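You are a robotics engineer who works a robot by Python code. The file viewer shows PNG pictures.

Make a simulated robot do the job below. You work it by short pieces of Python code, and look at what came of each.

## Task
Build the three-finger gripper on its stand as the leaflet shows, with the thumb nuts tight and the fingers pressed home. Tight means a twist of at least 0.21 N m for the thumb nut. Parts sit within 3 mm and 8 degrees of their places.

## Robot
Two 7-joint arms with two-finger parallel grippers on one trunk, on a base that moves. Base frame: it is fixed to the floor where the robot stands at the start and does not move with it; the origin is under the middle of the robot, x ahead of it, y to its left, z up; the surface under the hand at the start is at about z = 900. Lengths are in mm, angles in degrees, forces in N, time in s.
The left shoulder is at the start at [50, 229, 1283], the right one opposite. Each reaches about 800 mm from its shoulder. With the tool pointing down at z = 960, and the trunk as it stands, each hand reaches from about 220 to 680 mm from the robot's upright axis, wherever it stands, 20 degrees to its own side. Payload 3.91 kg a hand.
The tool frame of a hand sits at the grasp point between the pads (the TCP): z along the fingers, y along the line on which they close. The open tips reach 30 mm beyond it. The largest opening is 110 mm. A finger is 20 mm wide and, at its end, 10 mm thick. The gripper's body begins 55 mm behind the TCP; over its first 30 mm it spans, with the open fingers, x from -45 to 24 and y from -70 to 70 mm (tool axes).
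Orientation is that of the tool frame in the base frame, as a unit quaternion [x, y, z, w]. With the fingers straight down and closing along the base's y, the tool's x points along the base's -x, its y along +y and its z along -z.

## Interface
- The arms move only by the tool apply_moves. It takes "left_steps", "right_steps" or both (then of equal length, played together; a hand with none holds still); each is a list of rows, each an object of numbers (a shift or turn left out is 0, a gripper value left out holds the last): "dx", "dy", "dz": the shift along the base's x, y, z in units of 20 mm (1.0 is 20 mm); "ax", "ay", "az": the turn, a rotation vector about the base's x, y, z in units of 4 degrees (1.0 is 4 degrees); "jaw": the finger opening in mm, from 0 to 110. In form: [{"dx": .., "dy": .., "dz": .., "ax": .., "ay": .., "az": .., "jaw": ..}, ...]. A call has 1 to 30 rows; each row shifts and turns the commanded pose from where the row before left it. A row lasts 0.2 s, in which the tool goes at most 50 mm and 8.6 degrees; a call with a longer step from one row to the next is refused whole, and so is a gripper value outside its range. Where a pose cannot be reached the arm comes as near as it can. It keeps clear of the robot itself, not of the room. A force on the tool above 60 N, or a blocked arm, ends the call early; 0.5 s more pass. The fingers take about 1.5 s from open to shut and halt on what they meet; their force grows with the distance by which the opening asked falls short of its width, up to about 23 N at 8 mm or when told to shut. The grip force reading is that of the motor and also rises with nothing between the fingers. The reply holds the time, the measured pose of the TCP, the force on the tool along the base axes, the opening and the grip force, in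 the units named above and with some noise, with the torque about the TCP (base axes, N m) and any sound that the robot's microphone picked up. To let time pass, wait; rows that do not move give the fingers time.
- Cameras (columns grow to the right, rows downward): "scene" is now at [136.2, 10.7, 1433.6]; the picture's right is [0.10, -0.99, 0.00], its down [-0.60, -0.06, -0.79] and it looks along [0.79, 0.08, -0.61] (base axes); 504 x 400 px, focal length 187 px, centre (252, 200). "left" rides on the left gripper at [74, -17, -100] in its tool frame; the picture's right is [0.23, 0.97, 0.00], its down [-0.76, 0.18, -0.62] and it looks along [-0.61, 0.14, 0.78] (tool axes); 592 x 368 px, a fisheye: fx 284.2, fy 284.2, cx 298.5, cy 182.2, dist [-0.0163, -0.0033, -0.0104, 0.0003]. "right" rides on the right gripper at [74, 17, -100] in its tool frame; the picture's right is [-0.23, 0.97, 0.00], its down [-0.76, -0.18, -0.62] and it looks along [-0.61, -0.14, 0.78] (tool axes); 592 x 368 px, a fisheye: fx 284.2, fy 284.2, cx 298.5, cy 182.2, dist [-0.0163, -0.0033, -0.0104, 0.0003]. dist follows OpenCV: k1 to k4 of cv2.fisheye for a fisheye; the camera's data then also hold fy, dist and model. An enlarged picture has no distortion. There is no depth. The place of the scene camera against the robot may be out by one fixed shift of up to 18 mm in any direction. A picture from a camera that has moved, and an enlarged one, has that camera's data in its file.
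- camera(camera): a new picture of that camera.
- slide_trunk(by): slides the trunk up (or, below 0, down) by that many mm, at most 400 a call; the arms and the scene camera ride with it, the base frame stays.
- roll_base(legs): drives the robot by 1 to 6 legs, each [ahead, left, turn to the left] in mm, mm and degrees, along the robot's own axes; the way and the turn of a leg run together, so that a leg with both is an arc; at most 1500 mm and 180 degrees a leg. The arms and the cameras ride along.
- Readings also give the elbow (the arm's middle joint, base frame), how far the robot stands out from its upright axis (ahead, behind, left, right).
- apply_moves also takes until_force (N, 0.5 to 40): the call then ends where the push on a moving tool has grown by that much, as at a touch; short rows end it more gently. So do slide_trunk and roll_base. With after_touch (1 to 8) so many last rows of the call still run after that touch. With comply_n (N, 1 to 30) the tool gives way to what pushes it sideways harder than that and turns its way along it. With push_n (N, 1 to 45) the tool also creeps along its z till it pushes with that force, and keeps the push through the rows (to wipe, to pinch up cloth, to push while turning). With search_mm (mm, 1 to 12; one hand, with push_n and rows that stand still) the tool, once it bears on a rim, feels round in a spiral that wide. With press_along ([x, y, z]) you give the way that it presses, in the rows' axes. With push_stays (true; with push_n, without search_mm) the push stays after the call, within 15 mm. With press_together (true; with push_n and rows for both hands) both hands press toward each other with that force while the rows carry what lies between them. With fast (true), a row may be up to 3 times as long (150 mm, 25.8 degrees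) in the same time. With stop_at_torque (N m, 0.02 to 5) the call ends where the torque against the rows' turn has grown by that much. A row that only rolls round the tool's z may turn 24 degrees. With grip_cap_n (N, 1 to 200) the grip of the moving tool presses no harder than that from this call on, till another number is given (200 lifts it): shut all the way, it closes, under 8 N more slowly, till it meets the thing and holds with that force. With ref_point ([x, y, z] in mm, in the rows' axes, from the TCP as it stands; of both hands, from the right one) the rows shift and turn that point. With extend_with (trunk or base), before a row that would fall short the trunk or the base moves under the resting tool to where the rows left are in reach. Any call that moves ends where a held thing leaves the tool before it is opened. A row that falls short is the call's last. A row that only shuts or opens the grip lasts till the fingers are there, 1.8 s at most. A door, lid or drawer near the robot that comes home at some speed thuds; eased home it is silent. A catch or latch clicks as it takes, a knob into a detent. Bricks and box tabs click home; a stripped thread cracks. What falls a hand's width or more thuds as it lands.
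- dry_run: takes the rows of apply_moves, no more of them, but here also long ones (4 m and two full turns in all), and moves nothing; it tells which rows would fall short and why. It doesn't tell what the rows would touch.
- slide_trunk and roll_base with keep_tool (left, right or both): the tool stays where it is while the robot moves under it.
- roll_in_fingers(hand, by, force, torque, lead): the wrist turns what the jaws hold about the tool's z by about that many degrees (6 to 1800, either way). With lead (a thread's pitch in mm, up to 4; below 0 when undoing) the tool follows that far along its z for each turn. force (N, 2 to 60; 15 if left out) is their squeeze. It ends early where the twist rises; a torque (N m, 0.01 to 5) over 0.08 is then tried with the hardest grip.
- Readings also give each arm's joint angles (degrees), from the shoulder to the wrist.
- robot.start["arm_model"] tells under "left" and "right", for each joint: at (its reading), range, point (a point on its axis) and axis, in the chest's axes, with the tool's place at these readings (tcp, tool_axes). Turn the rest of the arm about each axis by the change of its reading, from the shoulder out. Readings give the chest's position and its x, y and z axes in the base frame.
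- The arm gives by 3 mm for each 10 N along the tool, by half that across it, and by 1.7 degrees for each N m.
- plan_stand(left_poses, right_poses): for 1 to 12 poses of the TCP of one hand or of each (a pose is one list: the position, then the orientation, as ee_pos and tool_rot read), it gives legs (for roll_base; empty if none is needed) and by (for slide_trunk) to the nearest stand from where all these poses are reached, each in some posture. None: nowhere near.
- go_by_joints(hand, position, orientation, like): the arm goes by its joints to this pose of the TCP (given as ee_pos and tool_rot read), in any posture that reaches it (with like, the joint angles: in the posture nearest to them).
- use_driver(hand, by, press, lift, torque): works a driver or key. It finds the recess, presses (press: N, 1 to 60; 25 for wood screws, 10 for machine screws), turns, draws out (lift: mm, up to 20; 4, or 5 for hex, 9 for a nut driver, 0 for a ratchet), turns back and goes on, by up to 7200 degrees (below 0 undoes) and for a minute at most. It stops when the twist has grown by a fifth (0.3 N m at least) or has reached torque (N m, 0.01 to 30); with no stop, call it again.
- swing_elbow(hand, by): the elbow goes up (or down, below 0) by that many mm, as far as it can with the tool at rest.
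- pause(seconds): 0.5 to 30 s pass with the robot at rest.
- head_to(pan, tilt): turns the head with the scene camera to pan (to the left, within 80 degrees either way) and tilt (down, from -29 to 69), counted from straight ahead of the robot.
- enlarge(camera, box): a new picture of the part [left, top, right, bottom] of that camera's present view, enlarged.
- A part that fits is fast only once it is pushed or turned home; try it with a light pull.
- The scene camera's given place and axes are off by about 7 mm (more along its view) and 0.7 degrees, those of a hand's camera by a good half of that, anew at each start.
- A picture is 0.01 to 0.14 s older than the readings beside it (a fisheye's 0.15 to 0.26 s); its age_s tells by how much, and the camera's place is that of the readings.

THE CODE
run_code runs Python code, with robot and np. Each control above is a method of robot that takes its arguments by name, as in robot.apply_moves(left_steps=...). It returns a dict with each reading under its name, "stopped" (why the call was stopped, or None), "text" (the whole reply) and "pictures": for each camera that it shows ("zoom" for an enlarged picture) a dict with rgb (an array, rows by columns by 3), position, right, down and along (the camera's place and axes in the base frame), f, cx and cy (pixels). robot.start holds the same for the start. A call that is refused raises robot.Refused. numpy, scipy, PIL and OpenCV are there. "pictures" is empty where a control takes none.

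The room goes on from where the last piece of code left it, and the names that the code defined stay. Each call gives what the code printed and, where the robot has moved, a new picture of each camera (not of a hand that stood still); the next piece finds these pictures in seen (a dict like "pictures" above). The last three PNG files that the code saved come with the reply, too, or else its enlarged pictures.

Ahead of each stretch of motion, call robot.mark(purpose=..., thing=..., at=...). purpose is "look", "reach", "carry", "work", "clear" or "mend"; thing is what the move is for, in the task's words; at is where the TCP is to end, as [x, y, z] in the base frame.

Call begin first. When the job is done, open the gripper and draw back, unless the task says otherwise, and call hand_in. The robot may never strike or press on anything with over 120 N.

Request:
begin()

```text
The code runs in /workdir/runs/start0.
t: 0.0
left_ee_pos: [529.4, 277.2, 1187.6]
left_tool_rot: [-0.001, 1.0, 0.0, 0.001]
left_contact_force: [-0.3, -0.2, -0.7]
left_torque: [-0.03, -0.02, 0.0]
left_opening: 110.2
left_grasp_force: 0.1
left_joint angles: [97.8, 45.2, -84.8, 80.9, -86.2, 101.4, -143.6]
left_elbow: [278.8, 435.6, 1317.2]
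right_ee_pos: [518.7, -254.2, 1000.0]
right_tool_rot: [0.0, 1.0, -0.001, 0.0]
right_contact_force: [0.3, 0.3, 0.0]
right_torque: [-0.02, -0.03, 0.03]
right_opening: 109.9
right_grasp_force: 0.1
right_joint angles: [42.3, 25.2, -26.5, 84.7, 39.4, -113.4, 23.3]
right_elbow: [252.3, -356.3, 1084.2]
trunk travel left (down, up): [-503.0, 0.0]
robot x, y, heading: [-0.4, 0.9, 0.2]
stands out: [576.0, 295.0, 499.0, 423.0]
chest position: [-0.7, 0.0, 1283.0]
chest axes: [[1.0, 0.0, 0.0], [0.0, 1.0, 0.0], [0.0, 0.0, 1.0]]
head pan, tilt: [5.7, 37.4]
at 0 s; pictures: scene, right, left
```

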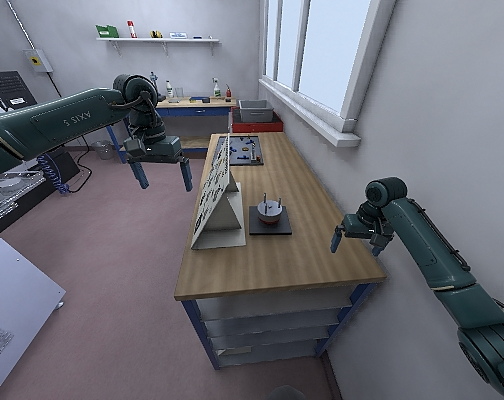

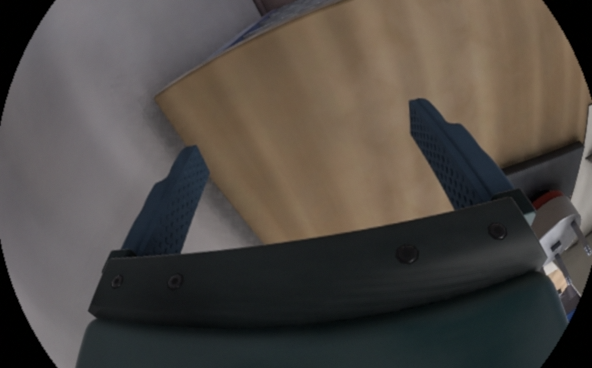

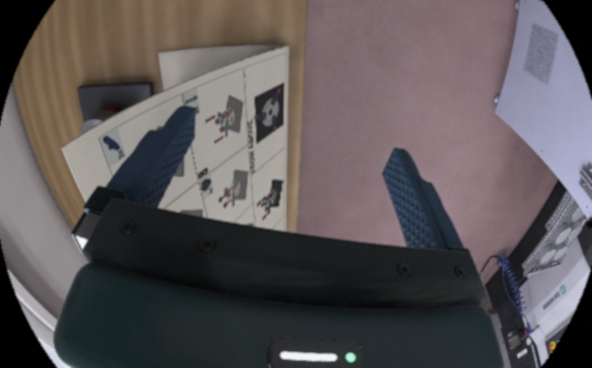

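```python
from PIL import Image
import numpy as np, cv2
print(robot.start.keys())
print(robot.start['arm_model'])
for k,v in robot.start['pictures'].items():
    print(k,{a:b for a,b in v.items() if a!='rgb'})
def save(p,name):
    Image.fromarray(p['rgb']).save(name)
r=robot.enlarge(camera='scene',box=[180,120,310,260]); save(r['pictures']['zoom'],'a.png'); print(r['text'])
r=robot.enlarge(camera='scene',box=[205,125,275,175]); save(r['pictures']['zoom'],'b.png')
r=robot.enlarge(camera='scene',box=[235,180,305,245]); save(r['pictures']['zoom'],'c.png')
print(r['pictures']['zoom']['rgb'].shape, {a:b for a,b in r['pictures']['zoom'].items() if a!='rgb'})
```

```text
dict_keys(['stopped', 'text', 't', 'left_ee_pos', 'left_tool_rot', 'left_contact_force', 'left_torque', 'left_opening', 'left_grasp_force', 'left_joint angles', 'left_elbow', 'right_ee_pos', 'right_tool_rot', 'right_contact_force', 'right_torque', 'right_opening', 'right_grasp_force', 'right_joint angles', 'right_elbow', 'trunk travel left (down, up)', 'robot x, y, heading', 'stands out', 'chest position', 'chest axes', 'head pan, tilt', 'pictures', 'arm_model'])
{'left': {'at': [97.78, 45.23, -84.81, 80.88, -86.2, 101.41, -143.65], 'range': [[-66.0, 170.0], [-23.0, 147.0], [-147.0, 147.0], [2.0, 144.0], [-164.0, 164.0], [-115.0, 115.0], [-172.0, 172.0]], 'point': [[50.0, 164.6, 0.0], [50.0, 229.0, 0.0], [114.9, 295.0, 8.9], [280.1, 435.1, 33.3], [367.5, 395.6, 53.6], [528.7, 277.3, 94.0], [528.7, 277.3, 39.0]], 'axis': [[0.0, -1.0, 0.0], [-0.1354, 0.0, 0.9908], [-0.6977, -0.71, -0.0953], [0.1984, -0.0636, -0.9781], [-0.7902, 0.5799, -0.198], [0.5917, 0.8062, -0.0001], [-0.0001, 0.0002, 1.0]], 'slides': [False, False, False, False, False, False, False], 'tcp': [528.7, 277.3, -96.0], 'tool_axes': [[-1.0, -0.0014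, -0.0001], [-0.0014, 1.0, -0.0002], [0.0001, -0.0002, -1.0]]}, 'right': {'at': [42.31, 25.2, -26.52, 84.68, 39.4, -113.44, 23.29], 'range': [[-66.0, 170.0], [-23.0, 147.0], [-147.0, 147.0], [2.0, 144.0], [-164.0, 164.0], [-115.0, 115.0], [-172.0, 172.0]], 'point': [[50.0, -164.6, 0.0], [50.0, -229.0, 0.0], [106.6, -268.6, -62.2], [254.6, -352.9, -198.2], [346.2, -327.3, -174.2], [518.1, -253.3, -93.0], [518.1, -253.3, -148.0]], 'axis': [[0.0, -1.0, 0.0], [-0.7395, 0.0, -0.6732], [0.6091, -0.4259, -0.6691], [0.0737, -0.8096, 0.5824], [0.8428, 0.3628, 0.3977], [0.3954, -0.9185, 0.0], [-0.0001, -0.0001, -1.0]], 'slides': [False, False, False, False, False, False, False], 'tcp': [518.1, -253.4, -283.0], 'tool_axes': [[-1.0, 0.0, 0.0001], [0.0, 1.0, -0.0001], [-0.0001, -0.0001, -1.0]]}}
scene {'position': array([ 136.2,   10.7, 1433.6]), 'right': array([ 0.0996, -0.995 ,  0.    ]), 'down': array([-0.6049, -0.0605, -0.794 ]), 'along': array([ 0.7901,  0.079 , -0.6079]), 'f': 186.6, 'cx': 252.0, 'cy': 200.0, 'age_s': 0.024}
right {'position': array([ 443.2, -237.5, 1098.8]), 'right': array([ 2.262e-01,  9.740e-01, -3.000e-04]), 'down': array([ 0.7619, -0.1768,  0.6232]), 'along': array([ 0.607 , -0.1413, -0.782 ]), 'f': 284.2, 'cx': 298.5, 'cy': 182.2, 'fy': 284.2, 'dist': array([-0.0163, -0.0033, -0.0104,  0.0003]), 'model': 'fisheye', 'age_s': 0.184}
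left {'position': array([ 455.6,  258.8, 1286.6]), 'right': array([-2.279e-01,  9.736e-01,  3.000e-04]), 'down': array([0.7616, 0.1782, 0.6231]), 'along': array([ 0.6067,  0.1423, -0.7821]), 'f': 284.2, 'cx': 298.5, 'cy': 182.2, 'fy': 284.2, 'dist': array([-0.0163, -0.0033, -0.0104,  0.0003]), 'model': 'fisheye', 'age_s': 0.219}
2.86 times; it has an f, cx and cy of its own
(400, 504, 3) {'position': array([ 136.2,   10.7, 1433.6]), 'right': array([ 0.0996, -0.995 ,  0.    ]), 'down': array([-0.6049, -0.0605, -0.794 ]), 'along': array([ 0.7901,  0.079 , -0.6079]), 'f': 1148.6, 'cx': 141.2, 'cy': 123.1, 'age_s': 0.024}
at 0 s; pictures: a.png, b.png, c.png
```

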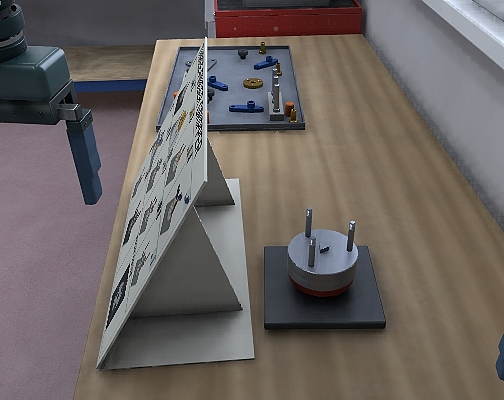

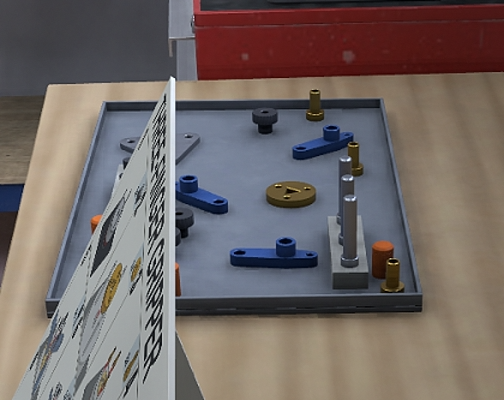

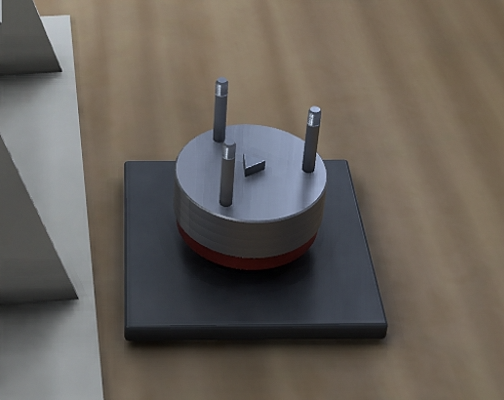

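```python
from scipy.spatial.transform import Rotation as Rot
def ray(p,u,v):
    if p.get('model')=='fisheye':
        K=np.array([[p['f'],0,p['cx']],[0,p['fy'],p['cy']],[0,0,1.]])
        xy=cv2.fisheye.undistortPoints(np.array([[[u,v]]],float),K,np.array(p['dist'],float))[0,0]
    else:
        xy=[(u-p['cx'])/p['f'],(v-p['cy'])/p['f']]
    d=xy[0]*np.array(p['right'])+xy[1]*np.array(p['down'])+np.array(p['along'])
    return np.array(p['position'],float),d/np.linalg.norm(d)
def onz(p,u,v,z):
    o,d=ray(p,u,v); return o+d*(z-o[2])/d[2]
def proj(p,X):
    X=np.atleast_2d(np.array(X,float))-np.array(p['position'])
    c=np.stack([X@p['right'],X@p['down'],X@p['along']],1)
    if p.get('model')=='fisheye':
        r=np.hypot(c[:,0],c[:,1]); th=np.arctan2(r,c[:,2]); k=p['dist']
        td=th*(1+k[0]*th**2+k[1]*th**4+k[2]*th**6+k[3]*th**8)
        return np.stack([p['f']*td*c[:,0]/np.maximum(r,1e-9)+p['cx'],p['fy']*td*c[:,1]/np.maximum(r,1e-9)+p['cy']],1)
    return np.stack([p['f']*c[:,0]/c[:,2]+p['cx'],p['f']*c[:,1]/c[:,2]+p['cy']],1)
np.set_printoptions(precision=1,suppress=True,linewidth=150)
S0=robot.start['pictures']['scene']
for n,uv in dict(bench_nl=(175,296),bench_nr=(385,276),bench_fl=(212,134),bench_fr=(283,132),leaf_nl=(191,249),leaf_nr=(246,245),leaf_fr=(242,183),plate_nl=(250,235),plate_nr=(291,235),plate_fr=(287,206),tray_nl=(212,168),tray_nr=(263,166),tray_fr=(258,138)).items():
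    print(n,onz(S0,*uv,900))
r=robot.enlarge(camera='left',box=[50,30,310,250]); save(r['pictures']['zoom'],'a.png');print(r['pictures']['zoom']['rgb'].shape)
r=robot.enlarge(camera='scene',box=[0,100,260,400]); save(r['pictures']['zoom'],'b.png')
r=robot.enlarge(camera='scene',box=[185,125,255,255]); save(r['pictures']['zoom'],'c.png')
```

```text
bench_nl [366.  251.4 900. ]
bench_nr [ 488.4 -364.5  900. ]
bench_fl [1739.5  522.5  900. ]
bench_fr [1856.6  -96.9  900. ]
leaf_nl [527.5 264.5 900. ]
leaf_nr [564.1  75.1 900. ]
leaf_fr [973. 148. 900.]
plate_nl [612.5  65.9 900. ]
plate_nr [627.9 -88.2 900. ]
plate_fr [801.1 -81.6 900. ]
tray_nl [1123.1  353.1  900. ]
tray_nr [1180.1   46.8  900. ]
tray_fr [1678.1  114.8  900. ]
(592, 592, 3)
at 0 s; pictures: a.png, b.png, c.png
```

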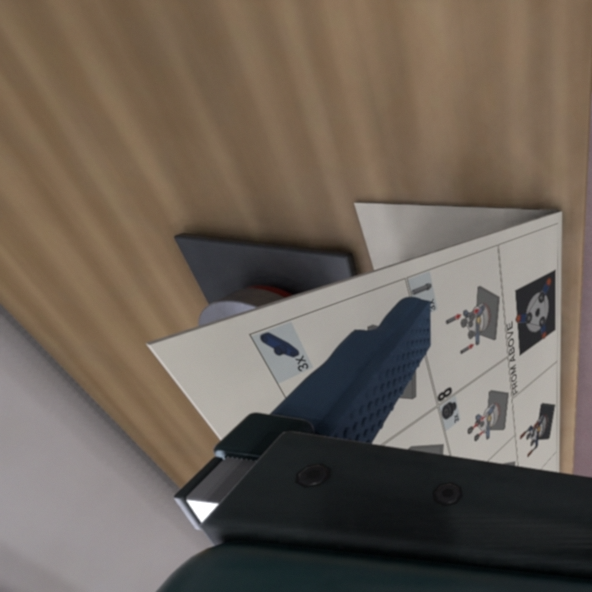

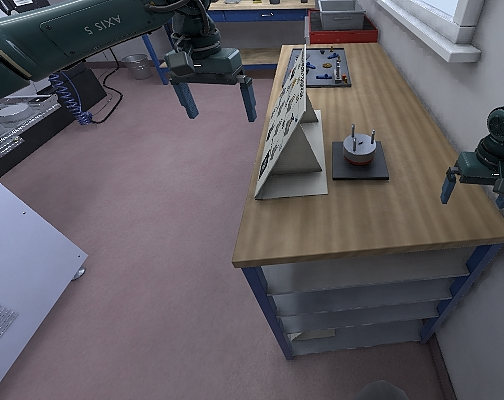

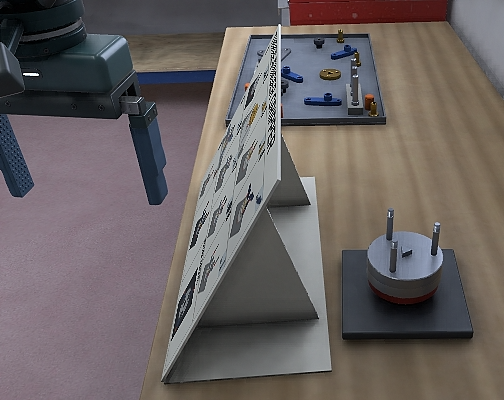

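```python
robot.mark(purpose='look',thing='aisle beside the bench',at=robot.start['left_ee_pos'])
r=robot.head_to(pan=60,tilt=42)
print(r['text'])
S1=robot.camera(camera='scene')['pictures']['scene']
Image.fromarray(S1['rgb']).resize((1008,800),Image.LANCZOS).save('a.png')
for uv in [(66,291),(60,305),(0,385),(105,158),(120,163),(80,195),(215,368),(325,352),(285,385)]:
    print(uv,onz(S0,*uv,0))
```

```text
t: 1.6
left_ee_pos: [529.4, 277.2, 1187.6]
left_tool_rot: [-0.001, 1.0, 0.0, 0.001]
left_contact_force: [0.5, -0.4, -0.7]
left_torque: [-0.01, 0.0, 0.0]
left_opening: 110.2
left_grasp_force: 0.0
left_joint angles: [97.8, 45.2, -84.8, 80.9, -86.2, 101.4, -143.6]
left_elbow: [278.8, 435.6, 1317.2]
right_ee_pos: [518.7, -254.2, 1000.0]
right_tool_rot: [0.0, 1.0, -0.001, 0.0]
right_contact_force: [0.1, 0.2, 0.6]
right_torque: [0.0, -0.02, 0.02]
right_opening: 109.9
right_grasp_force: 0.1
right_joint angles: [42.3, 25.2, -26.5, 84.7, 39.4, -113.4, 23.3]
right_elbow: [252.3, -356.3, 1084.2]
trunk travel left (down, up): [-503.0, 0.0]
robot x, y, heading: [-0.4, 0.9, 0.2]
stands out: [576.0, 295.0, 499.0, 423.0]
chest position: [-0.7, 0.0, 1283.0]
chest axes: [[1.0, 0.0, 0.0], [0.0, 1.0, 0.0], [0.0, 0.0, 1.0]]
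head pan, tilt: [59.9, 42.1]
(66, 291) [ 706.4 1510.8    0. ]
(60, 305) [ 608.2 1463.4    0. ]
(0, 385) [ 193.6 1411.1    0. ]
(105, 158) [2968.  2938.3    0. ]
(120, 163) [2808.2 2540.3    0. ]
(80, 195) [1882.3 2449.1    0. ]
(215, 368) [380.9 251.1   0. ]
(325, 352) [ 520.5 -400.1    0. ]
(285, 385) [ 349.9 -150.6    0. ]
at 2 s; pictures: scene, a.png
```

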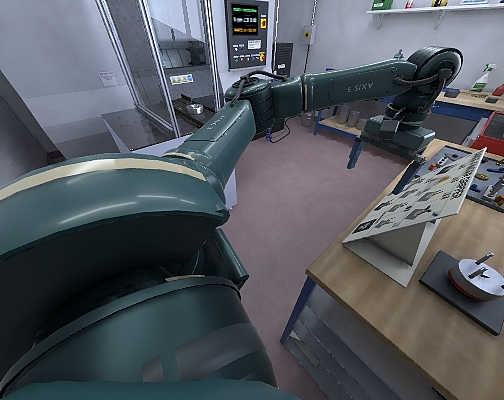

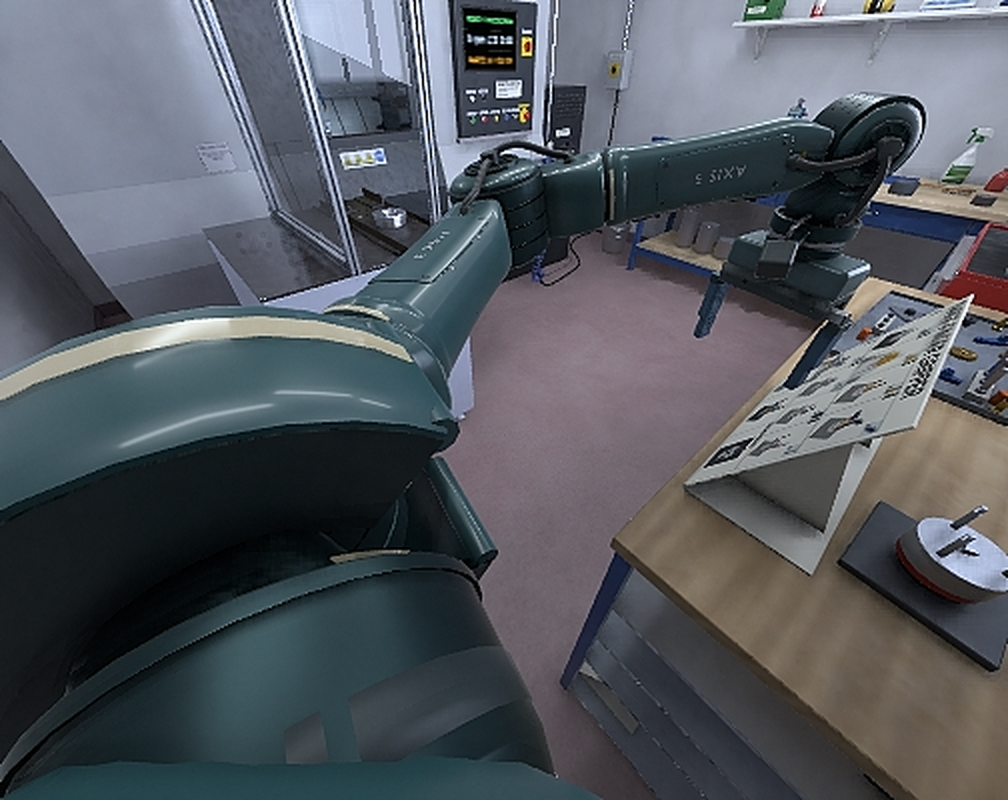

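```python
def tri(obs):
    A=np.zeros((3,3));b=np.zeros(3)
    rs=[ray(*o) for o in obs]
    for o,d in rs:
        M=np.eye(3)-np.outer(d,d);A+=M;b+=M@o
    X=np.linalg.solve(A,b)
    return X,[round(float(np.linalg.norm(np.cross(X-o,d))),1) for o,d in rs]
L0=robot.start['pictures']['left']
ZL=robot.enlarge(camera='left',box=[50,30,310,250])['pictures']['zoom']
print('top near',tri([(ZL,147,344),(S1,458,214)]))
print('top near',tri([(ZL,147,344),(S0,229,183)]))
print('bot near',tri([(ZL,561,211),(S0,191,249)]))
print('base near',tri([(ZL,354,202),(S0,246,245)]))
print('plate',tri([(ZL,175,236),(S0,291,233)]))
print('top far',onz(S1,486,148,1180))
r=robot.enlarge(camera='scene',box=[340,130,504,340]); save(r['pictures']['zoom'],'a.png')
r=robot.enlarge(camera='scene',box=[90,60,330,260]); save(r['pictures']['zoom'],'b.png')
for uv in [(236,207),(270,143),(315,135),(355,140),(280,343),(222,215)]:
    print(uv,onz(S1,*uv,0))
```

```text
top near (array([ 568.2,  106.4, 1152.9]), [0.8, 0.8])
top near (array([ 560.8,  116.3, 1160.7]), [0.0, 0.0])
bot near (array([530.5, 264.5, 897.7]), [1.7, 1.7])
base near (array([567.6,  75. , 896.8]), [0.9, 0.9])
plate (array([632.8, -88.3, 907.9]), [1.6, 1.6])
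top far [ 902.2  182.  1180. ]
(236, 207) [ 664.  1444.9    0. ]
(270, 143) [1876.9 2570.     0. ]
(315, 135) [2789.1 2429.2    0. ]
(355, 140) [3247.6 1914.6    0. ]
(280, 343) [362.5 230.7   0. ]
(222, 215) [ 483.6 1410.7    0. ]
at 2 s; pictures: a.png, b.png
```

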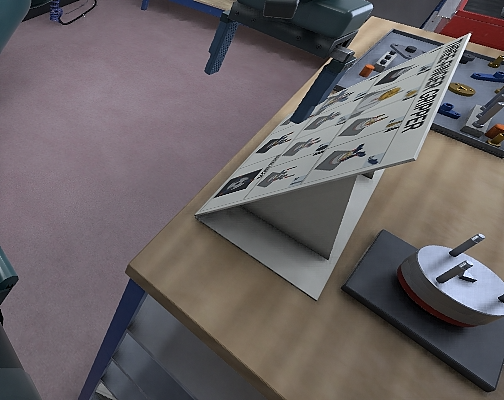

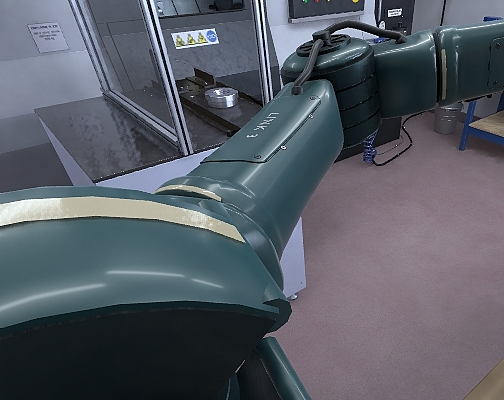

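```python
robot.mark(purpose='look',thing='room between base and bench',at=r.get('right_ee_pos',robot.start['right_ee_pos']))
r=robot.head_to(pan=0,tilt=60)
S2=robot.camera(camera='scene')['pictures']['scene']
print({a:b for a,b in S2.items() if a!='rgb'})
Image.fromarray(S2['rgb']).resize((1008,800),Image.LANCZOS).save('a.png')
r=robot.enlarge(camera='scene',box=[152,200,352,360]); save(r['pictures']['zoom'],'b.png'); ZB=r['pictures']['zoom']
r=robot.enlarge(camera='scene',box=[222,90,292,150]); save(r['pictures']['zoom'],'c.png'); ZS=r['pictures']['zoom']
```

```text
{'position': array([ 109. ,    0.2, 1396.2]), 'right': array([ 0., -1.,  0.]), 'down': array([-0.9, -0. , -0.5]), 'along': array([ 0.5,  0. , -0.9]), 'f': 186.6, 'cx': 252.0, 'cy': 200.0, 'age_s': 0.018}
at 3 s; pictures: scene, a.png, b.png, c.png
```

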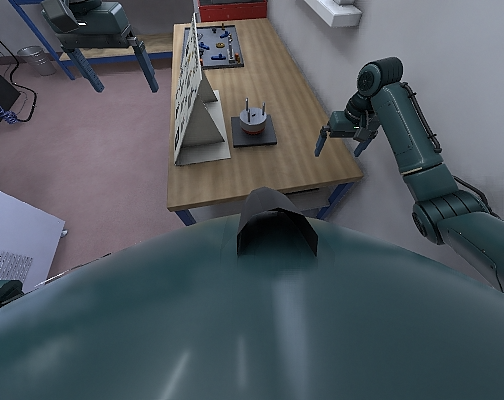

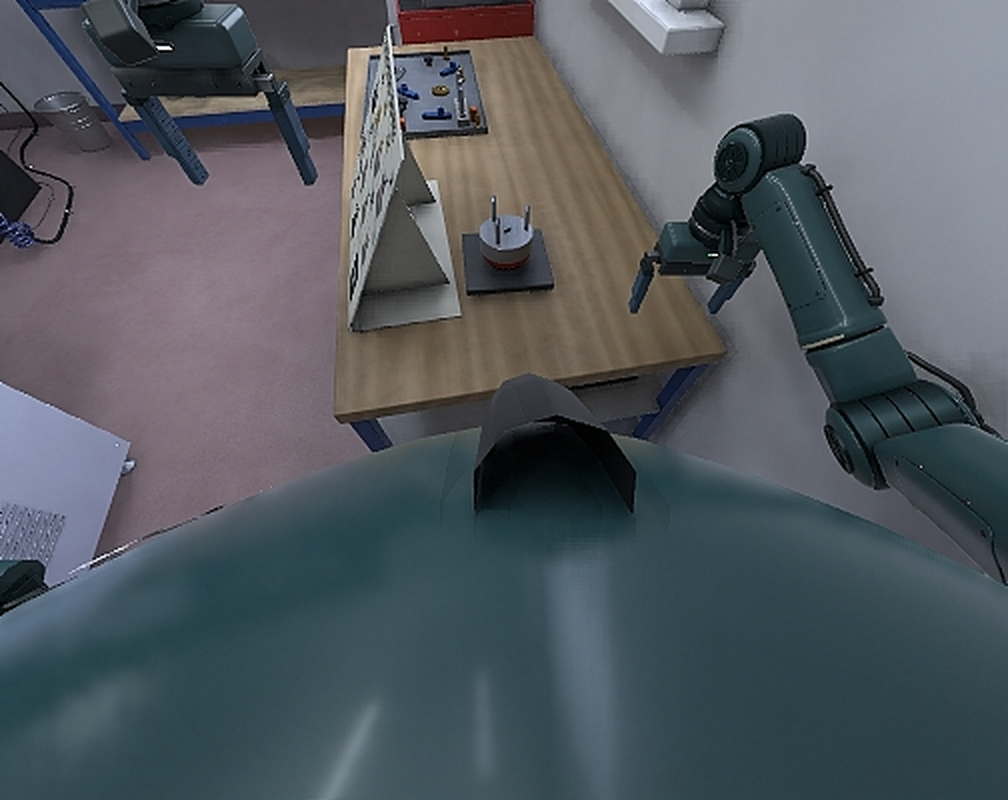

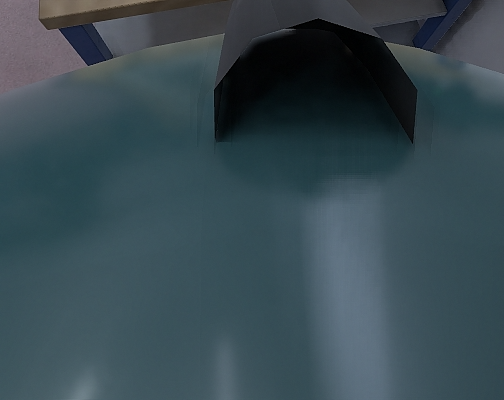

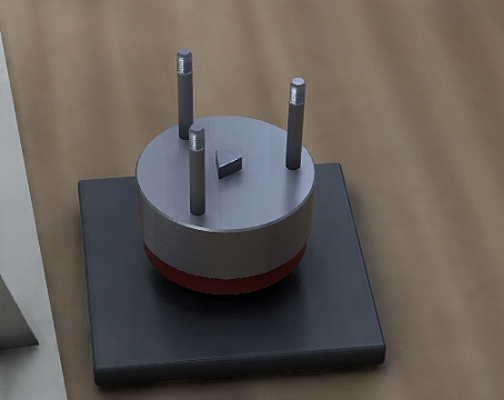

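```python
src='''
import numpy as np, cv2
from scipy.spatial.transform import Rotation as Rot
from scipy.optimize import least_squares
def fk(AM,q):
    R=np.eye(3);t=np.zeros(3);pts=[];axs=[]
    for i in range(7):
        p=R@np.array(AM['point'][i])+t; a=R@np.array(AM['axis'][i]); a=a/np.linalg.norm(a)
        pts.append(p);axs.append(a)
        Ri=Rot.from_rotvec(a*np.radians(q[i]-AM['at'][i])).as_matrix()
        R=Ri@R; t=Ri@(t-p)+p
    return R@np.array(AM['tcp'])+t, R@np.array(AM['tool_axes']).T, np.array(pts), np.array(axs)
'''
open('kin.py','w').write(src); exec(src)
AM=robot.start['arm_model']
p,R,pts,axs=fk(AM['right'],AM['right']['at']);print(p,R,pts)
print(np.linalg.norm(pts[3]-pts[1]),np.linalg.norm(pts[5]-pts[3]))
p,R,pts,axs=fk(AM['right'],[0,0,0,0,0,0,0]);print(p,R,pts,axs)
p,R,pts,axs=fk(AM['left'],[0,0,0,0,0,0,0]);print(p,R,pts,axs)
# stand
ZS0=None
for n,uv,z in [('pl_nl',(94,373),910),('pl_nr',(385,349),910),('pl_fr',(341,166),910),('pl_fl',(78,181),910)]:
    print(n,onz(ZS,*uv,z))
for z in (960,970,980):
    print(z,[onz(ZS,*uv,z) for uv in [(136,172),(314,172),(186,137),(293,168),(198,212),(228,170)]])
Q=[0,1,0,0]
print(robot.plan_stand(right_poses=[[710,-2,1020]+Q,[1200,100,930]+Q,[1650,150,930]+Q])['text'])
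print(robot.plan_stand(right_poses=[[710,-2,1020]+Q])['text'])
```

```text
[ 518.1 -253.4 -283. ] [[-1.  0. -0.]
 [ 0.  1. -0.]
 [ 0. -0. -1.]] [[  50.  -164.6    0. ]
 [  50.  -229.     0. ]
 [ 106.6 -268.6  -62.2]
 [ 254.6 -352.9 -198.2]
 [ 346.2 -327.3 -174.2]
 [ 518.1 -253.3  -93. ]
 [ 518.1 -253.3 -148. ]]
310.6374253048077 300.69827069672345
[  50.1 -229.1 -800. ] [[-1. -0.  0.]
 [-0.  1. -0.]
 [-0. -0. -1.]] [[  50.  -164.6    0. ]
 [  50.  -229.     0. ]
 [  50.  -229.   -93. ]
 [  70.  -229.  -310. ]
 [  50.  -229.  -406. ]
 [  50.1 -229.  -610. ]
 [  50.1 -229.  -665. ]] [[ 0. -1.  0.]
 [-1.  0. -0.]
 [ 0. -0. -1.]
 [ 0. -1.  0.]
 [ 0. -0. -1.]
 [ 0. -1.  0.]
 [ 0. -0. -1.]]
[  50.1  229.1 -800. ] [[-1.  0. -0.]
 [ 0.  1.  0.]
 [-0.  0. -1.]] [[  50.   164.6    0. ]
 [  50.   229.     0. ]
 [  50.   229.   -93. ]
 [  70.   229.  -310.1]
 [  50.1  229.  -406. ]
 [  50.1  229.1 -610. ]
 [  50.1  229.1 -665. ]] [[ 0. -1.  0.]
 [ 1.  0.  0.]
 [ 0. -0.  1.]
 [-0. -1. -0.]
 [-0. -0.  1.]
 [-0. -1. -0.]
 [ 0. -0.  1.]]
pl_nl [614.7  69.  910. ]
pl_nr [633.3 -89.7 910. ]
pl_fr [790.7 -72.9 910. ]
pl_fl [776.   87.2 910. ]
960 [array([715.1,  47. , 960. ]), array([715.4, -50.4, 960. ]), array([745.8,  20.1, 960. ]), array([718.8, -39. , 960. ]), array([681.9,  12.7, 960. ]), array([717. ,  -3.3, 960. ])]
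970 [array([701.2,  45.9, 970. ]), array([701.5, -49.2, 970. ]), array([731.2,  19.7, 970. ]), array([704.8, -38.1, 970. ]), array([668.8,  12.4, 970. ]), array([703. ,  -3.2, 970. ])]
980 [array([687.4,  44.9, 980. ]), array([687.6, -48.1, 980. ]), array([716.6,  19.2, 980. ]), array([690.8, -37.2, 980. ]), array([655.6,  12.1, 980. ]), array([689.1,  -3.2, 980. ])]
legs: None
by: None
legs: [[75.0, 75.0, 0.0], [0.0, 0.0, 30.0]]
by: 0.0
at 3 s; pictures: scene
```

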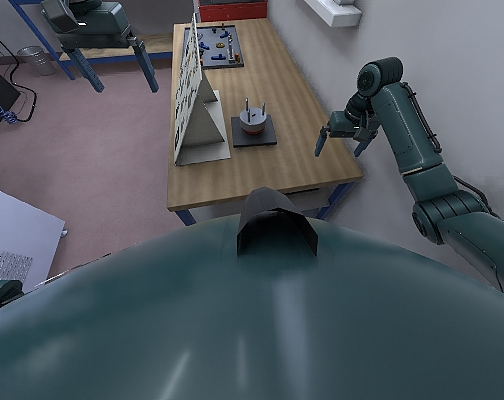

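```python
O=np.array([366,251.]); TH=np.radians(11.2); e1=np.array([np.cos(TH),np.sin(TH)]); e2=np.array([-e1[1],e1[0]])
def uv2b(u,v): return O+u*e1+v*e2
def b2uv(p): d=np.array(p[:2])-O; return np.array([d@e1,d@e2])
def endpose(legs,start=(0,0,0)):
    x,y,h=start
    for a,l,t in legs:
        hr=np.radians(h)
        x+=a*np.cos(hr)-l*np.sin(hr); y+=a*np.sin(hr)+l*np.cos(hr); h+=t
    return x,y,h
def ask(hand,ps):
    r=robot.plan_stand(**{hand+'_poses':[list(map(float,p))+Q for p in ps]})
    if r['legs'] is None: print(hand,None); return
    x,y,h=endpose(r['legs']); print(hand,r['legs'],r['by'],'uv',b2uv((x,y)),'head rel',round(h-11.2,1))
for hand in('right','left'):
    for u,v in [(288,-315),(400,-315),(480,-315),(560,-315),(800,-200),(800,-330),(1000,-330),(1200,-330),(1000,-450)]:
        print(u,v,end=' '); ask(hand,[list(uv2b(u,v))+[1000]])
ask('right',[[703,-2,1000],list(uv2b(850,-200))+[930]])
ask('left',[[703,-2,1000],list(uv2b(850,-200))+[930]])
```

```text
288 -315 right [[75.0, 75.0, 0.0], [0.0, 0.0, 30.0]] -100.0 uv [-319.6 -116.1] head rel 18.8
400 -315 right [[450.0, 600.0, 0.0]] 0.0 uv [150.2 326. ] head rel -11.2
480 -315 right [[525.0, 600.0, 0.0]] 0.0 uv [223.8 311.5] head rel -11.2
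560 -315 right [[525.0, 600.0, 0.0], [0.0, 0.0, 15.0]] 0.0 uv [223.8 311.5] head rel 3.8
800 -200 right [[750.0, 675.0, 0.0]] 0.0 uv [459.  341.3] head rel -11.2
800 -330 right [[900.0, 675.0, 0.0]] 0.0 uv [606.2 312.2] head rel -11.2
1000 -330 right [[1125.0, 750.0, 0.0]] 0.0 uv [841.5 342.1] head rel -11.2
1200 -330 right [[1200.0, 750.0, 0.0], [0.0, 0.0, 15.0]] 0.0 uv [915.  327.5] head rel 3.8
1000 -450 right [[1200.0, 750.0, 0.0]] -100.0 uv [915.  327.5] head rel -11.2
288 -315 left [[75.0, -75.0, 0.0], [0.0, 0.0, -30.0]] -100.0 uv [-348.8 -263.3] head rel -41.2
400 -315 left [[75.0, 0.0, 0.0], [0.0, 0.0, -60.0]] -100.0 uv [-334.2 -189.7] head rel -71.2
480 -315 left None
560 -315 left [[525.0, 600.0, 0.0], [0.0, 0.0, -90.0]] -100.0 uv [223.8 311.5] head rel -101.2
800 -200 left [[750.0, 675.0, 0.0], [0.0, 0.0, -90.0]] 0.0 uv [459.  341.3] head rel -101.2
800 -330 left [[900.0, 675.0, 0.0], [0.0, 0.0, -90.0]] -100.0 uv [606.2 312.2] head rel -101.2
1000 -330 left [[900.0, 675.0, 0.0], [0.0, 0.0, -90.0]] -100.0 uv [606.2 312.2] head rel -101.2
1200 -330 left [[1200.0, 750.0, 0.0], [0.0, 0.0, -90.0]] -100.0 uv [915.  327.5] head rel -101.2
1000 -450 left None
right [[825.0, 675.0, 0.0]] 0.0 uv [532.6 326.8] head rel -11.2
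left None
at 3 s; pictures: scene
```

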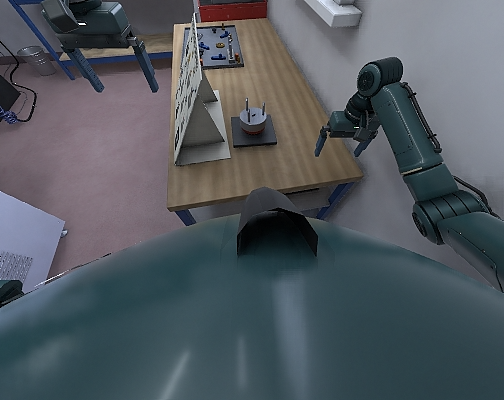

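```python
src2='''
def Rdown(yaw):
    # tool down; yaw = azimuth of the way the hand camera looks (tool -x)
    return Rot.from_euler('z',yaw,degrees=True).as_matrix()@np.diag([-1.,1,-1])
def quat(R): return [float(x) for x in Rot.from_matrix(R).as_quat()]
def swivel(pts):
    s,e,w=pts[1],pts[3],pts[5]
    n=(w-s)/np.linalg.norm(w-s); up=np.array([0,0,1.]);up-=n*(up@n);up/=np.linalg.norm(up)
    rt=np.cross(n,up)
    d=e-s
    return np.degrees(np.arctan2(d@rt,d@up))   # 0 elbow up, +90 elbow to the right of the reach
def ik(A,p,R,sw,q0):
    lo=np.array(A['range'])[:,0];hi=np.array(A['range'])[:,1]
    def f(q):
        P,RR,pts,_=fk(A,q)
        ds=(swivel(pts)-sw+180)%360-180
        return np.r_[P-p,Rot.from_matrix(RR@R.T).as_rotvec()*300,ds*0.05]
    s=least_squares(f,np.clip(q0,lo+.1,hi-.1),bounds=(lo,hi))
    P,RR,pts,_=fk(A,s.x)
    return s.x,np.linalg.norm(s.fun[:6]),pts
'''
exec(src2); open('kin.py','a').write(src2)
for uv in [(327,352),(333,375),(340,398)]: print(b2uv(onz(S0,*uv,0)))
for sw in (90,60,45,30):
    q,e,pts=ik(AM['right'],np.array([480,-260,1260-1283.]),Rdown(0),sw,[100,45,-85,85,88,-95,35]);print(sw,q,round(e,2),pts[3])
q0=np.array(AM['right']['at'])
q1,e,pts=ik(AM['right'],np.array([480,-260,1260-1283.]),Rdown(0),50,[100,45,-85,85,88,-95,35])
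for t in np.linspace(0,1,6):
    P,R,pts,_=fk(AM['right'],q0+(q1-q0)*t);print(P+[0,0,1283],R[:,2],pts[3]+[0,0,1283])
r=robot.dry_run(right_steps=[dict(dx=-2,dz=13)]);print(r)
```

```text
[  23.9 -680.9]
[ -79.8 -671.8]
[-170.1 -669.2]
90 [ 112.8   47.6  -92.2   89.3  105.5 -104.7   43.4] 0.0 [ 256.8 -444.3   85.9]
60 [ 139.2   39.5 -132.5   89.3  125.9  -85.4   34.2] 0.0 [ 222.7 -415.   179.1]
45 [ 146.8   32.3 -147.    89.3  136.5  -78.    27.6] 0.0 [ 210.9 -385.3  214.9]
30 [ 146.8   32.2 -147.    89.3  136.5  -78.    27.6] 0.01 [ 210.9 -385.3  214.9]
[ 518.1 -253.4 1000. ] [-0. -0. -1.] [ 254.6 -352.9 1084.8]
[ 542.8 -168.2 1082.6] [ 0.1  0.  -1. ] [ 307.7 -356.3 1165.2]
[ 531.9 -133.5 1133.5] [ 0.1 -0.  -1. ] [ 329.5 -362.  1256.3]
[ 515.  -149.4 1168.7] [ 0.1 -0.1 -1. ] [ 319.1 -370.3 1347.2]
[ 498.8 -198.3 1208.4] [ 0.  -0.1 -1. ] [ 278.8 -381.3 1427.8]
[ 480. -260. 1260.] [ 0. -0. -1.] [ 213.8 -394.4 1488.7]
{'stopped': None, 'text': 'every row is in reach', 'every row is in reach': '', 'pictures': {}}
at 3 s; pictures: scene
```

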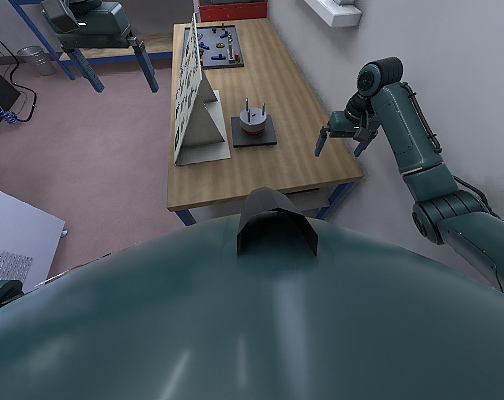

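```python
def leaf_pts():
    P=[]
    for u in np.linspace(160,580,22):
        for t in np.linspace(0,1,10):
            P.append(list(uv2b(u,-18-162*t))+[900+258*t])
    return np.array(P)
LP=leaf_pts()
def segd(a,b,P):
    d=b-a;t=np.clip((P-a)@d/(d@d),0,1);return np.linalg.norm(P-a-t[:,None]*d,axis=1).min()
def chestT(u,v,hrel,z=1283):
    return Rot.from_euler('z',hrel+11.2,degrees=True).as_matrix(),np.array(list(uv2b(u,v))+[z])
rng=np.random.default_rng(0)
def sols(hand,Rc,tc,p,R,sws,n=4):
    A=AM[hand];out=[]
    pc=Rc.T@(np.array(p)-tc);Rr=Rc.T@R
    lo=np.array(A['range'])[:,0];hi=np.array(A['range'])[:,1]
    for sw in sws:
        for q0 in ([100,45,-85,85,88,-95,35],[20,110,0,60,0,-70,0],[100,45,-85,80,-88,95,0],[20,110,0,60,100,70,0]):
            q,e,pts=ik(A,pc,Rr,sw,q0)
            if e<0.5 and abs((swivel(pts)-sw+180)%360-180)<3:
                W=pts@Rc.T+tc
                cl=min(segd(W[1],W[3],LP)-55,segd(W[3],W[5],LP)-48)
                if not any(np.abs(q-o[1]).max()<3 for o in out): out.append((sw,q,round(cl),round(min((q-lo)[:6].min(),(hi-q)[:6].min()))))
    return out
for hand,u0,h in [('right',560,-15),('right',600,-35),('right',680,-60),('left',420,-135),('left',350,-120),('left',480,-160)]:
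    Rc,tc=chestT(u0,322,h)
    print(hand,u0,h)
    for o in sols(hand,Rc,tc,[703,-2,985],Rdown(11.2-90 if hand=='left' else 11.2),[-60,-30,0,30,60]): print('   ',o)
```

```text
right 560 -15
    (-60, array([ -61.4,  106.7,  -86.2,   79.6, -105.1,  -61.1, -163.7]), 73, 5)
    (-60, array([118.6,  73.3,  93.8,  79.6,  74.9,  61.1,  16.3]), 73, 51)
    (-30, array([  -2.8,  111.3, -118.6,   79.6, -135.7,  -44.3, -151.4]), 76, 28)
    (30, array([  57.9,  133.1, -123.9,   79.6,  135.7,  -44.3,  -96. ]), 56, 14)
    (60, array([  80. ,  142.5, -115.3,   79.6,  105.2,  -61.1,  -83.7]), 29, 4)
right 600 -35
    (-60, array([102.5,  48.8, 111.9,  81.2,  75.4,  60.8,  20.5]), 68, 35)
    (-30, array([ -48.3,  123.9,  -68.2,   81.2, -135. ,  -43.6, -147.1]), 74, 18)
    (-30, array([131.7,  56.1, 111.8,  81.1,  45. ,  43.7,  32.9]), 74, 35)
    (0, array([167.6,  62.2, 104. ,  81.1,   0. ,  35.9,  61.4]), 70, 2)
    (30, array([ 30.6, 115.6, -91.6,  81.2, 135.1, -43.6, -90. ]), 57, 29)
    (60, array([  72.7,  118.7, -106.1,   81.2,  104.6,  -60.8,  -77.6]), 31, 28)
right 680 -60
    (-60, array([ 95.4,  28.3, 119. ,  63.8,  70.2,  64.4,  33.7]), 45, 28)
    (-30, array([110. ,  37.8, 136.8,  63.8,  38.8,  51.4,  44.7]), 57, 10)
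    (60, array([ 117.6,   81.8, -147. ,   63.8,  107.7,  -65.6,  -83.8]), 20, 0)
    (60, array([ 117.6,   81.8, -147. ,   63.8,  -72.3,   65.6,   96.2]), 20, 0)
left 420 -135
    (-60, array([  98.2,   42.9, -127.1,   69.7,  108.2,  -63.1,   65.4]), 59, 20)
    (-60, array([  98.2,   42.8, -127.1,   69.7,  -71.8,   63.1, -114.6]), 59, 20)
    (60, array([  96.2,  -15.4,  123.2,   69.6, -108.2,  -63.1,   -3.1]), 25, 8)
left 350 -120
    (-60, array([  94.7,   28.7, -123.9,   60.8,  110.6,  -65.1,   56.2]), 44, 23)
    (-60, array([  94.7,   28.7, -123.9,   60.8,  -69.4,   65.1, -123.8]), 44, 23)
left 480 -160
at 3 s; pictures: none, as the robot has not moved
```

```python
def show(r,keys=None):
    t=r['text'].split('\n')
    skip=('chest axes','head pan','trunk travel')
    print('\n'.join(l for l in t if not l.startswith(skip) and (keys is None or not l.startswith(keys))))
robot.mark(purpose='look',thing='leaflet',at=[519,-84,1000])
r=robot.roll_base(legs=[[0,170,0]]); show(r)
robot.mark(purpose='look',thing='leaflet',at=[480,-80,1260])
n=8
w=np.sin(np.pi*(np.arange(n)+.5)/n); w=(w+0.4)/(w+0.4).sum()
r=robot.apply_moves(right_steps=[dict(dx=-40/20*k,dz=260/20*k) for k in w],left_steps=[dict(dx=-40/20*k,dy=-20/20*k,dz=72/20*k) for k in w]); show(r)
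```

```text
t: 5.3
left_ee_pos: [528.9, 445.5, 1186.0]
left_tool_rot: [-0.002, 1.0, -0.001, 0.001]
left_contact_force: [-0.1, 0.1, 0.3]
left_torque: [-0.03, 0.01, -0.02]
left_opening: 110.2
left_grasp_force: 0.0
left_joint angles: [97.8, 45.3, -84.8, 80.9, -86.2, 101.4, -143.7]
left_elbow: [277.9, 605.1, 1317.1]
right_ee_pos: [517.5, -87.8, 999.6]
right_tool_rot: [-0.001, 1.0, -0.002, 0.0]
right_contact_force: [-0.2, 0.2, -0.1]
right_torque: [0.01, -0.01, 0.0]
right_opening: 109.9
right_grasp_force: 0.0
right_joint angles: [42.3, 25.2, -26.5, 84.7, 39.4, -113.5, 23.3]
right_elbow: [254.7, -187.1, 1086.4]
robot x, y, heading: [0.1, 167.0, 0.1]
stands out: [576.0, 295.0, 500.0, 422.0]
chest position: [0.4, 165.4, 1282.7]
t: 7.8
left_ee_pos: [486.2, 422.2, 1258.7]
left_tool_rot: [-0.002, 1.0, 0.0, 0.001]
left_contact_force: [-0.7, 1.1, 0.4]
left_torque: [-0.01, -0.01, 0.01]
left_opening: 110.2
left_grasp_force: 0.0
left_joint angles: [109.5, 46.3, -88.5, 87.5, -76.8, 106.0, -136.7]
left_elbow: [262.0, 604.7, 1359.5]
right_ee_pos: [479.4, -89.4, 1258.5]
right_tool_rot: [-0.001, 1.0, -0.001, 0.0]
right_contact_force: [0.7, 0.2, -0.2]
right_torque: [-0.03, -0.04, 0.0]
right_opening: 109.9
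right_grasp_force: 0.1
right_joint angles: [96.9, 45.4, -69.5, 89.9, 95.3, -115.4, 46.6]
right_elbow: [280.1, -270.5, 1318.6]
left joints allow a turn about the tool's z of: [30.0, -320.0]
right joints allow a turn about the tool's z of: [120.0, -210.0]
robot x, y, heading: [-1.2, 166.7, 0.0]
stands out: [536.0, 295.0, 503.0, 507.0]
chest position: [0.2, 164.5, 1283.9]
at 8 s; pictures: scene, right, left
```

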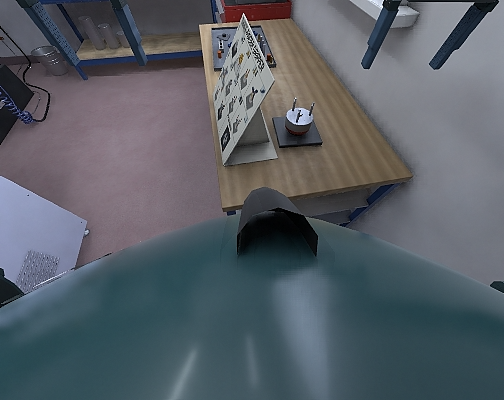

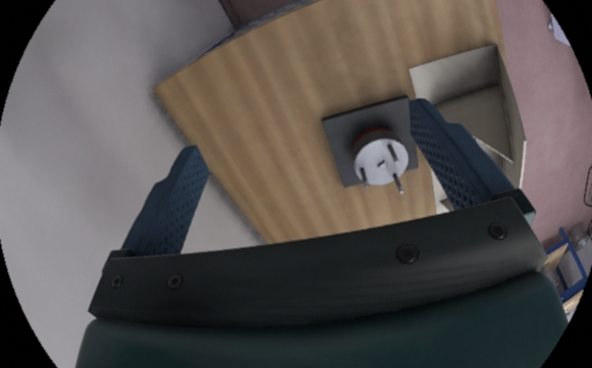

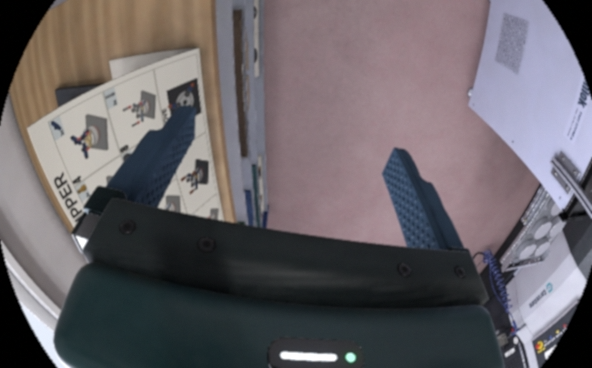

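```python
def zoom(cam,box,name=None):
    z=robot.enlarge(camera=cam,box=[int(round(b)) for b in box])['pictures']['zoom']
    if name: save(z,name)
    return z
ZS3=zoom('scene',[265,92,335,152],'a.png')
ZR3=zoom('right',[322,105,432,215],'b.png')
ZL3=zoom('left',[20,40,230,250],'c.png')
for i in range(3):
    r=robot.camera(camera='right'); print(r['pictures']['right']['position'], r.get('right_ee_pos'))
```

```text
[ 404.7  -71.6 1358.3] None
[ 404.7  -71.6 1358.3] None
[ 404.7  -71.6 1358.3] None
at 8 s; pictures: a.png, b.png, c.png
```

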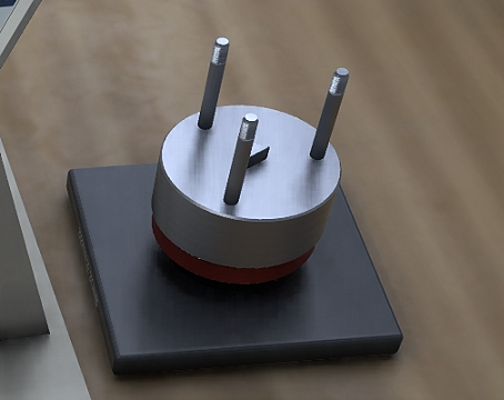

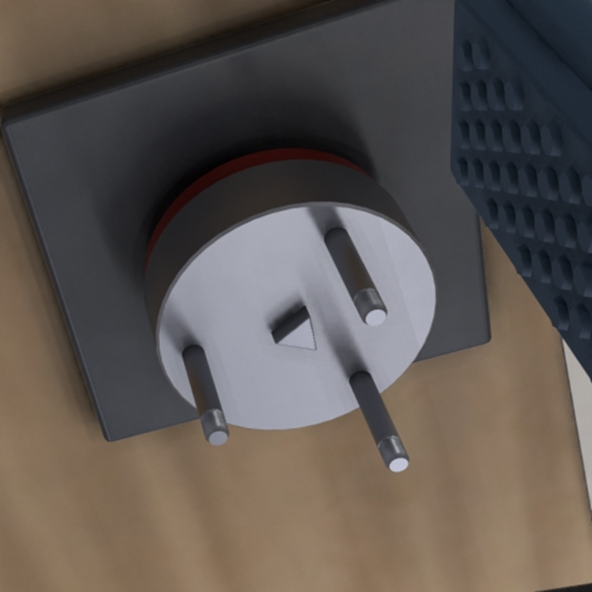

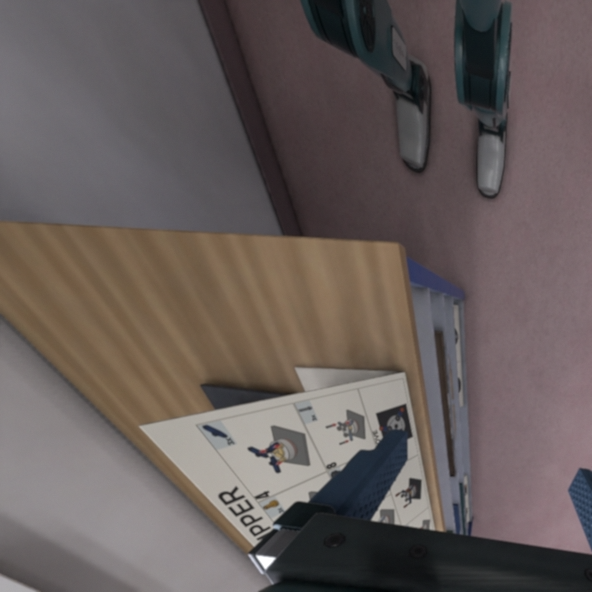

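```python
robot.mark(purpose='look',thing='leaflet',at=[1130,235,1260])
r=robot.roll_base(legs=[[0,90,0],[0,503,-78.8],[25,480,0]]); show(r)
x,y,h=r['robot x, y, heading']; print(b2uv((x,y)),h-11.2)
r=robot.head_to(pan=0,tilt=44)
```

```text
t: 18.5
left_ee_pos: [1148.6, 306.2, 1258.4]
left_tool_rot: [0.619, 0.785, 0.0, 0.0]
left_contact_force: [-0.3, 0.4, 0.3]
left_torque: [0.02, 0.01, 0.01]
left_opening: 110.2
left_grasp_force: 0.1
left_joint angles: [109.5, 46.3, -88.5, 87.5, -76.8, 106.0, -136.7]
left_elbow: [1277.7, 568.3, 1363.3]
right_ee_pos: [650.7, 195.6, 1258.7]
right_tool_rot: [0.619, 0.785, 0.001, 0.0]
right_contact_force: [-1.4, 0.2, -0.2]
right_torque: [-0.02, 0.02, 0.01]
right_opening: 109.9
right_grasp_force: 0.0
right_joint angles: [96.9, 45.3, -69.5, 89.8, 95.3, -115.3, 46.6]
right_elbow: [424.7, 348.0, 1321.1]
robot x, y, heading: [788.1, 718.4, -76.7]
stands out: [536.0, 295.0, 502.0, 507.0]
chest position: [784.8, 720.2, 1284.0]
cut short: leg 2
[504.8 376.5] -87.9
at 20 s; pictures: scene, right, left
```

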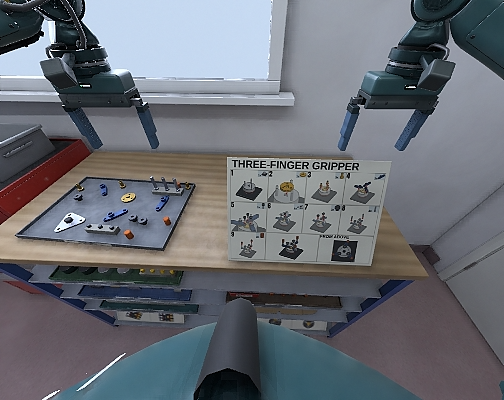

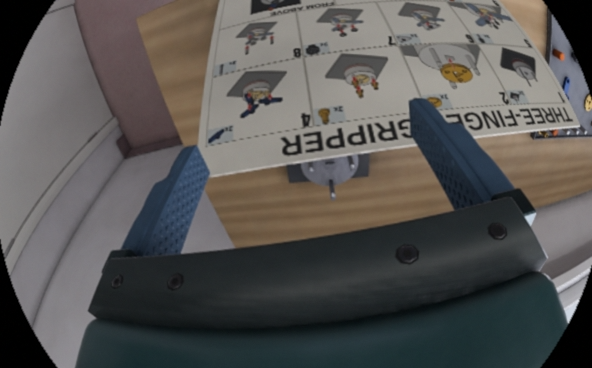

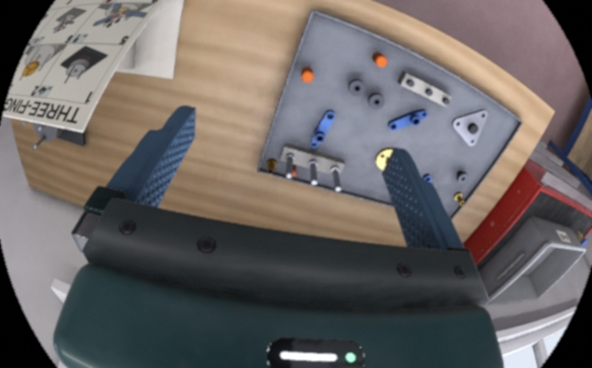

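```python
print(r['text'])
S4=seen['scene']; L4=seen['left']; R4=seen['right']
zoom('scene',[222,152,396,270],'a.png')
def big(z,name,k=2):
    im=Image.fromarray(z['rgb']); im.resize((im.width*k,im.height*k),Image.LANCZOS).save(name)
big(zoom('scene',[226,166,310,212]),'b.png')
big(zoom('scene',[304,166,390,212]),'c.png')
```

```text
t: 19.7
left_ee_pos: [1149.5, 305.4, 1258.3]
left_tool_rot: [0.619, 0.785, 0.0, 0.0]
left_contact_force: [-0.4, -0.2, 0.7]
left_torque: [-0.03, 0.01, 0.02]
left_opening: 110.2
left_grasp_force: 0.1
left_joint angles: [109.5, 46.3, -88.5, 87.5, -76.9, 106.0, -136.7]
left_elbow: [1277.7, 568.3, 1363.3]
right_ee_pos: [649.8, 195.5, 1259.7]
right_tool_rot: [0.619, 0.785, 0.001, 0.0]
right_contact_force: [-0.2, 0.4, 0.0]
right_torque: [-0.01, -0.04, -0.01]
right_opening: 109.9
right_grasp_force: 0.1
right_joint angles: [96.9, 45.3, -69.5, 89.9, 95.3, -115.3, 46.6]
right_elbow: [424.7, 348.0, 1321.1]
trunk travel left (down, up): [-504.0, -1.0]
robot x, y, heading: [788.2, 718.5, -76.7]
stands out: [536.0, 295.0, 503.0, 507.0]
chest position: [785.3, 720.4, 1284.0]
chest axes: [[0.2336, -0.9723, 0.0], [0.9723, 0.2336, 0.0], [0.0, 0.0, 1.0]]
head pan, tilt: [0.0, 43.9]
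at 20 s; pictures: a.png, b.png, c.png
```

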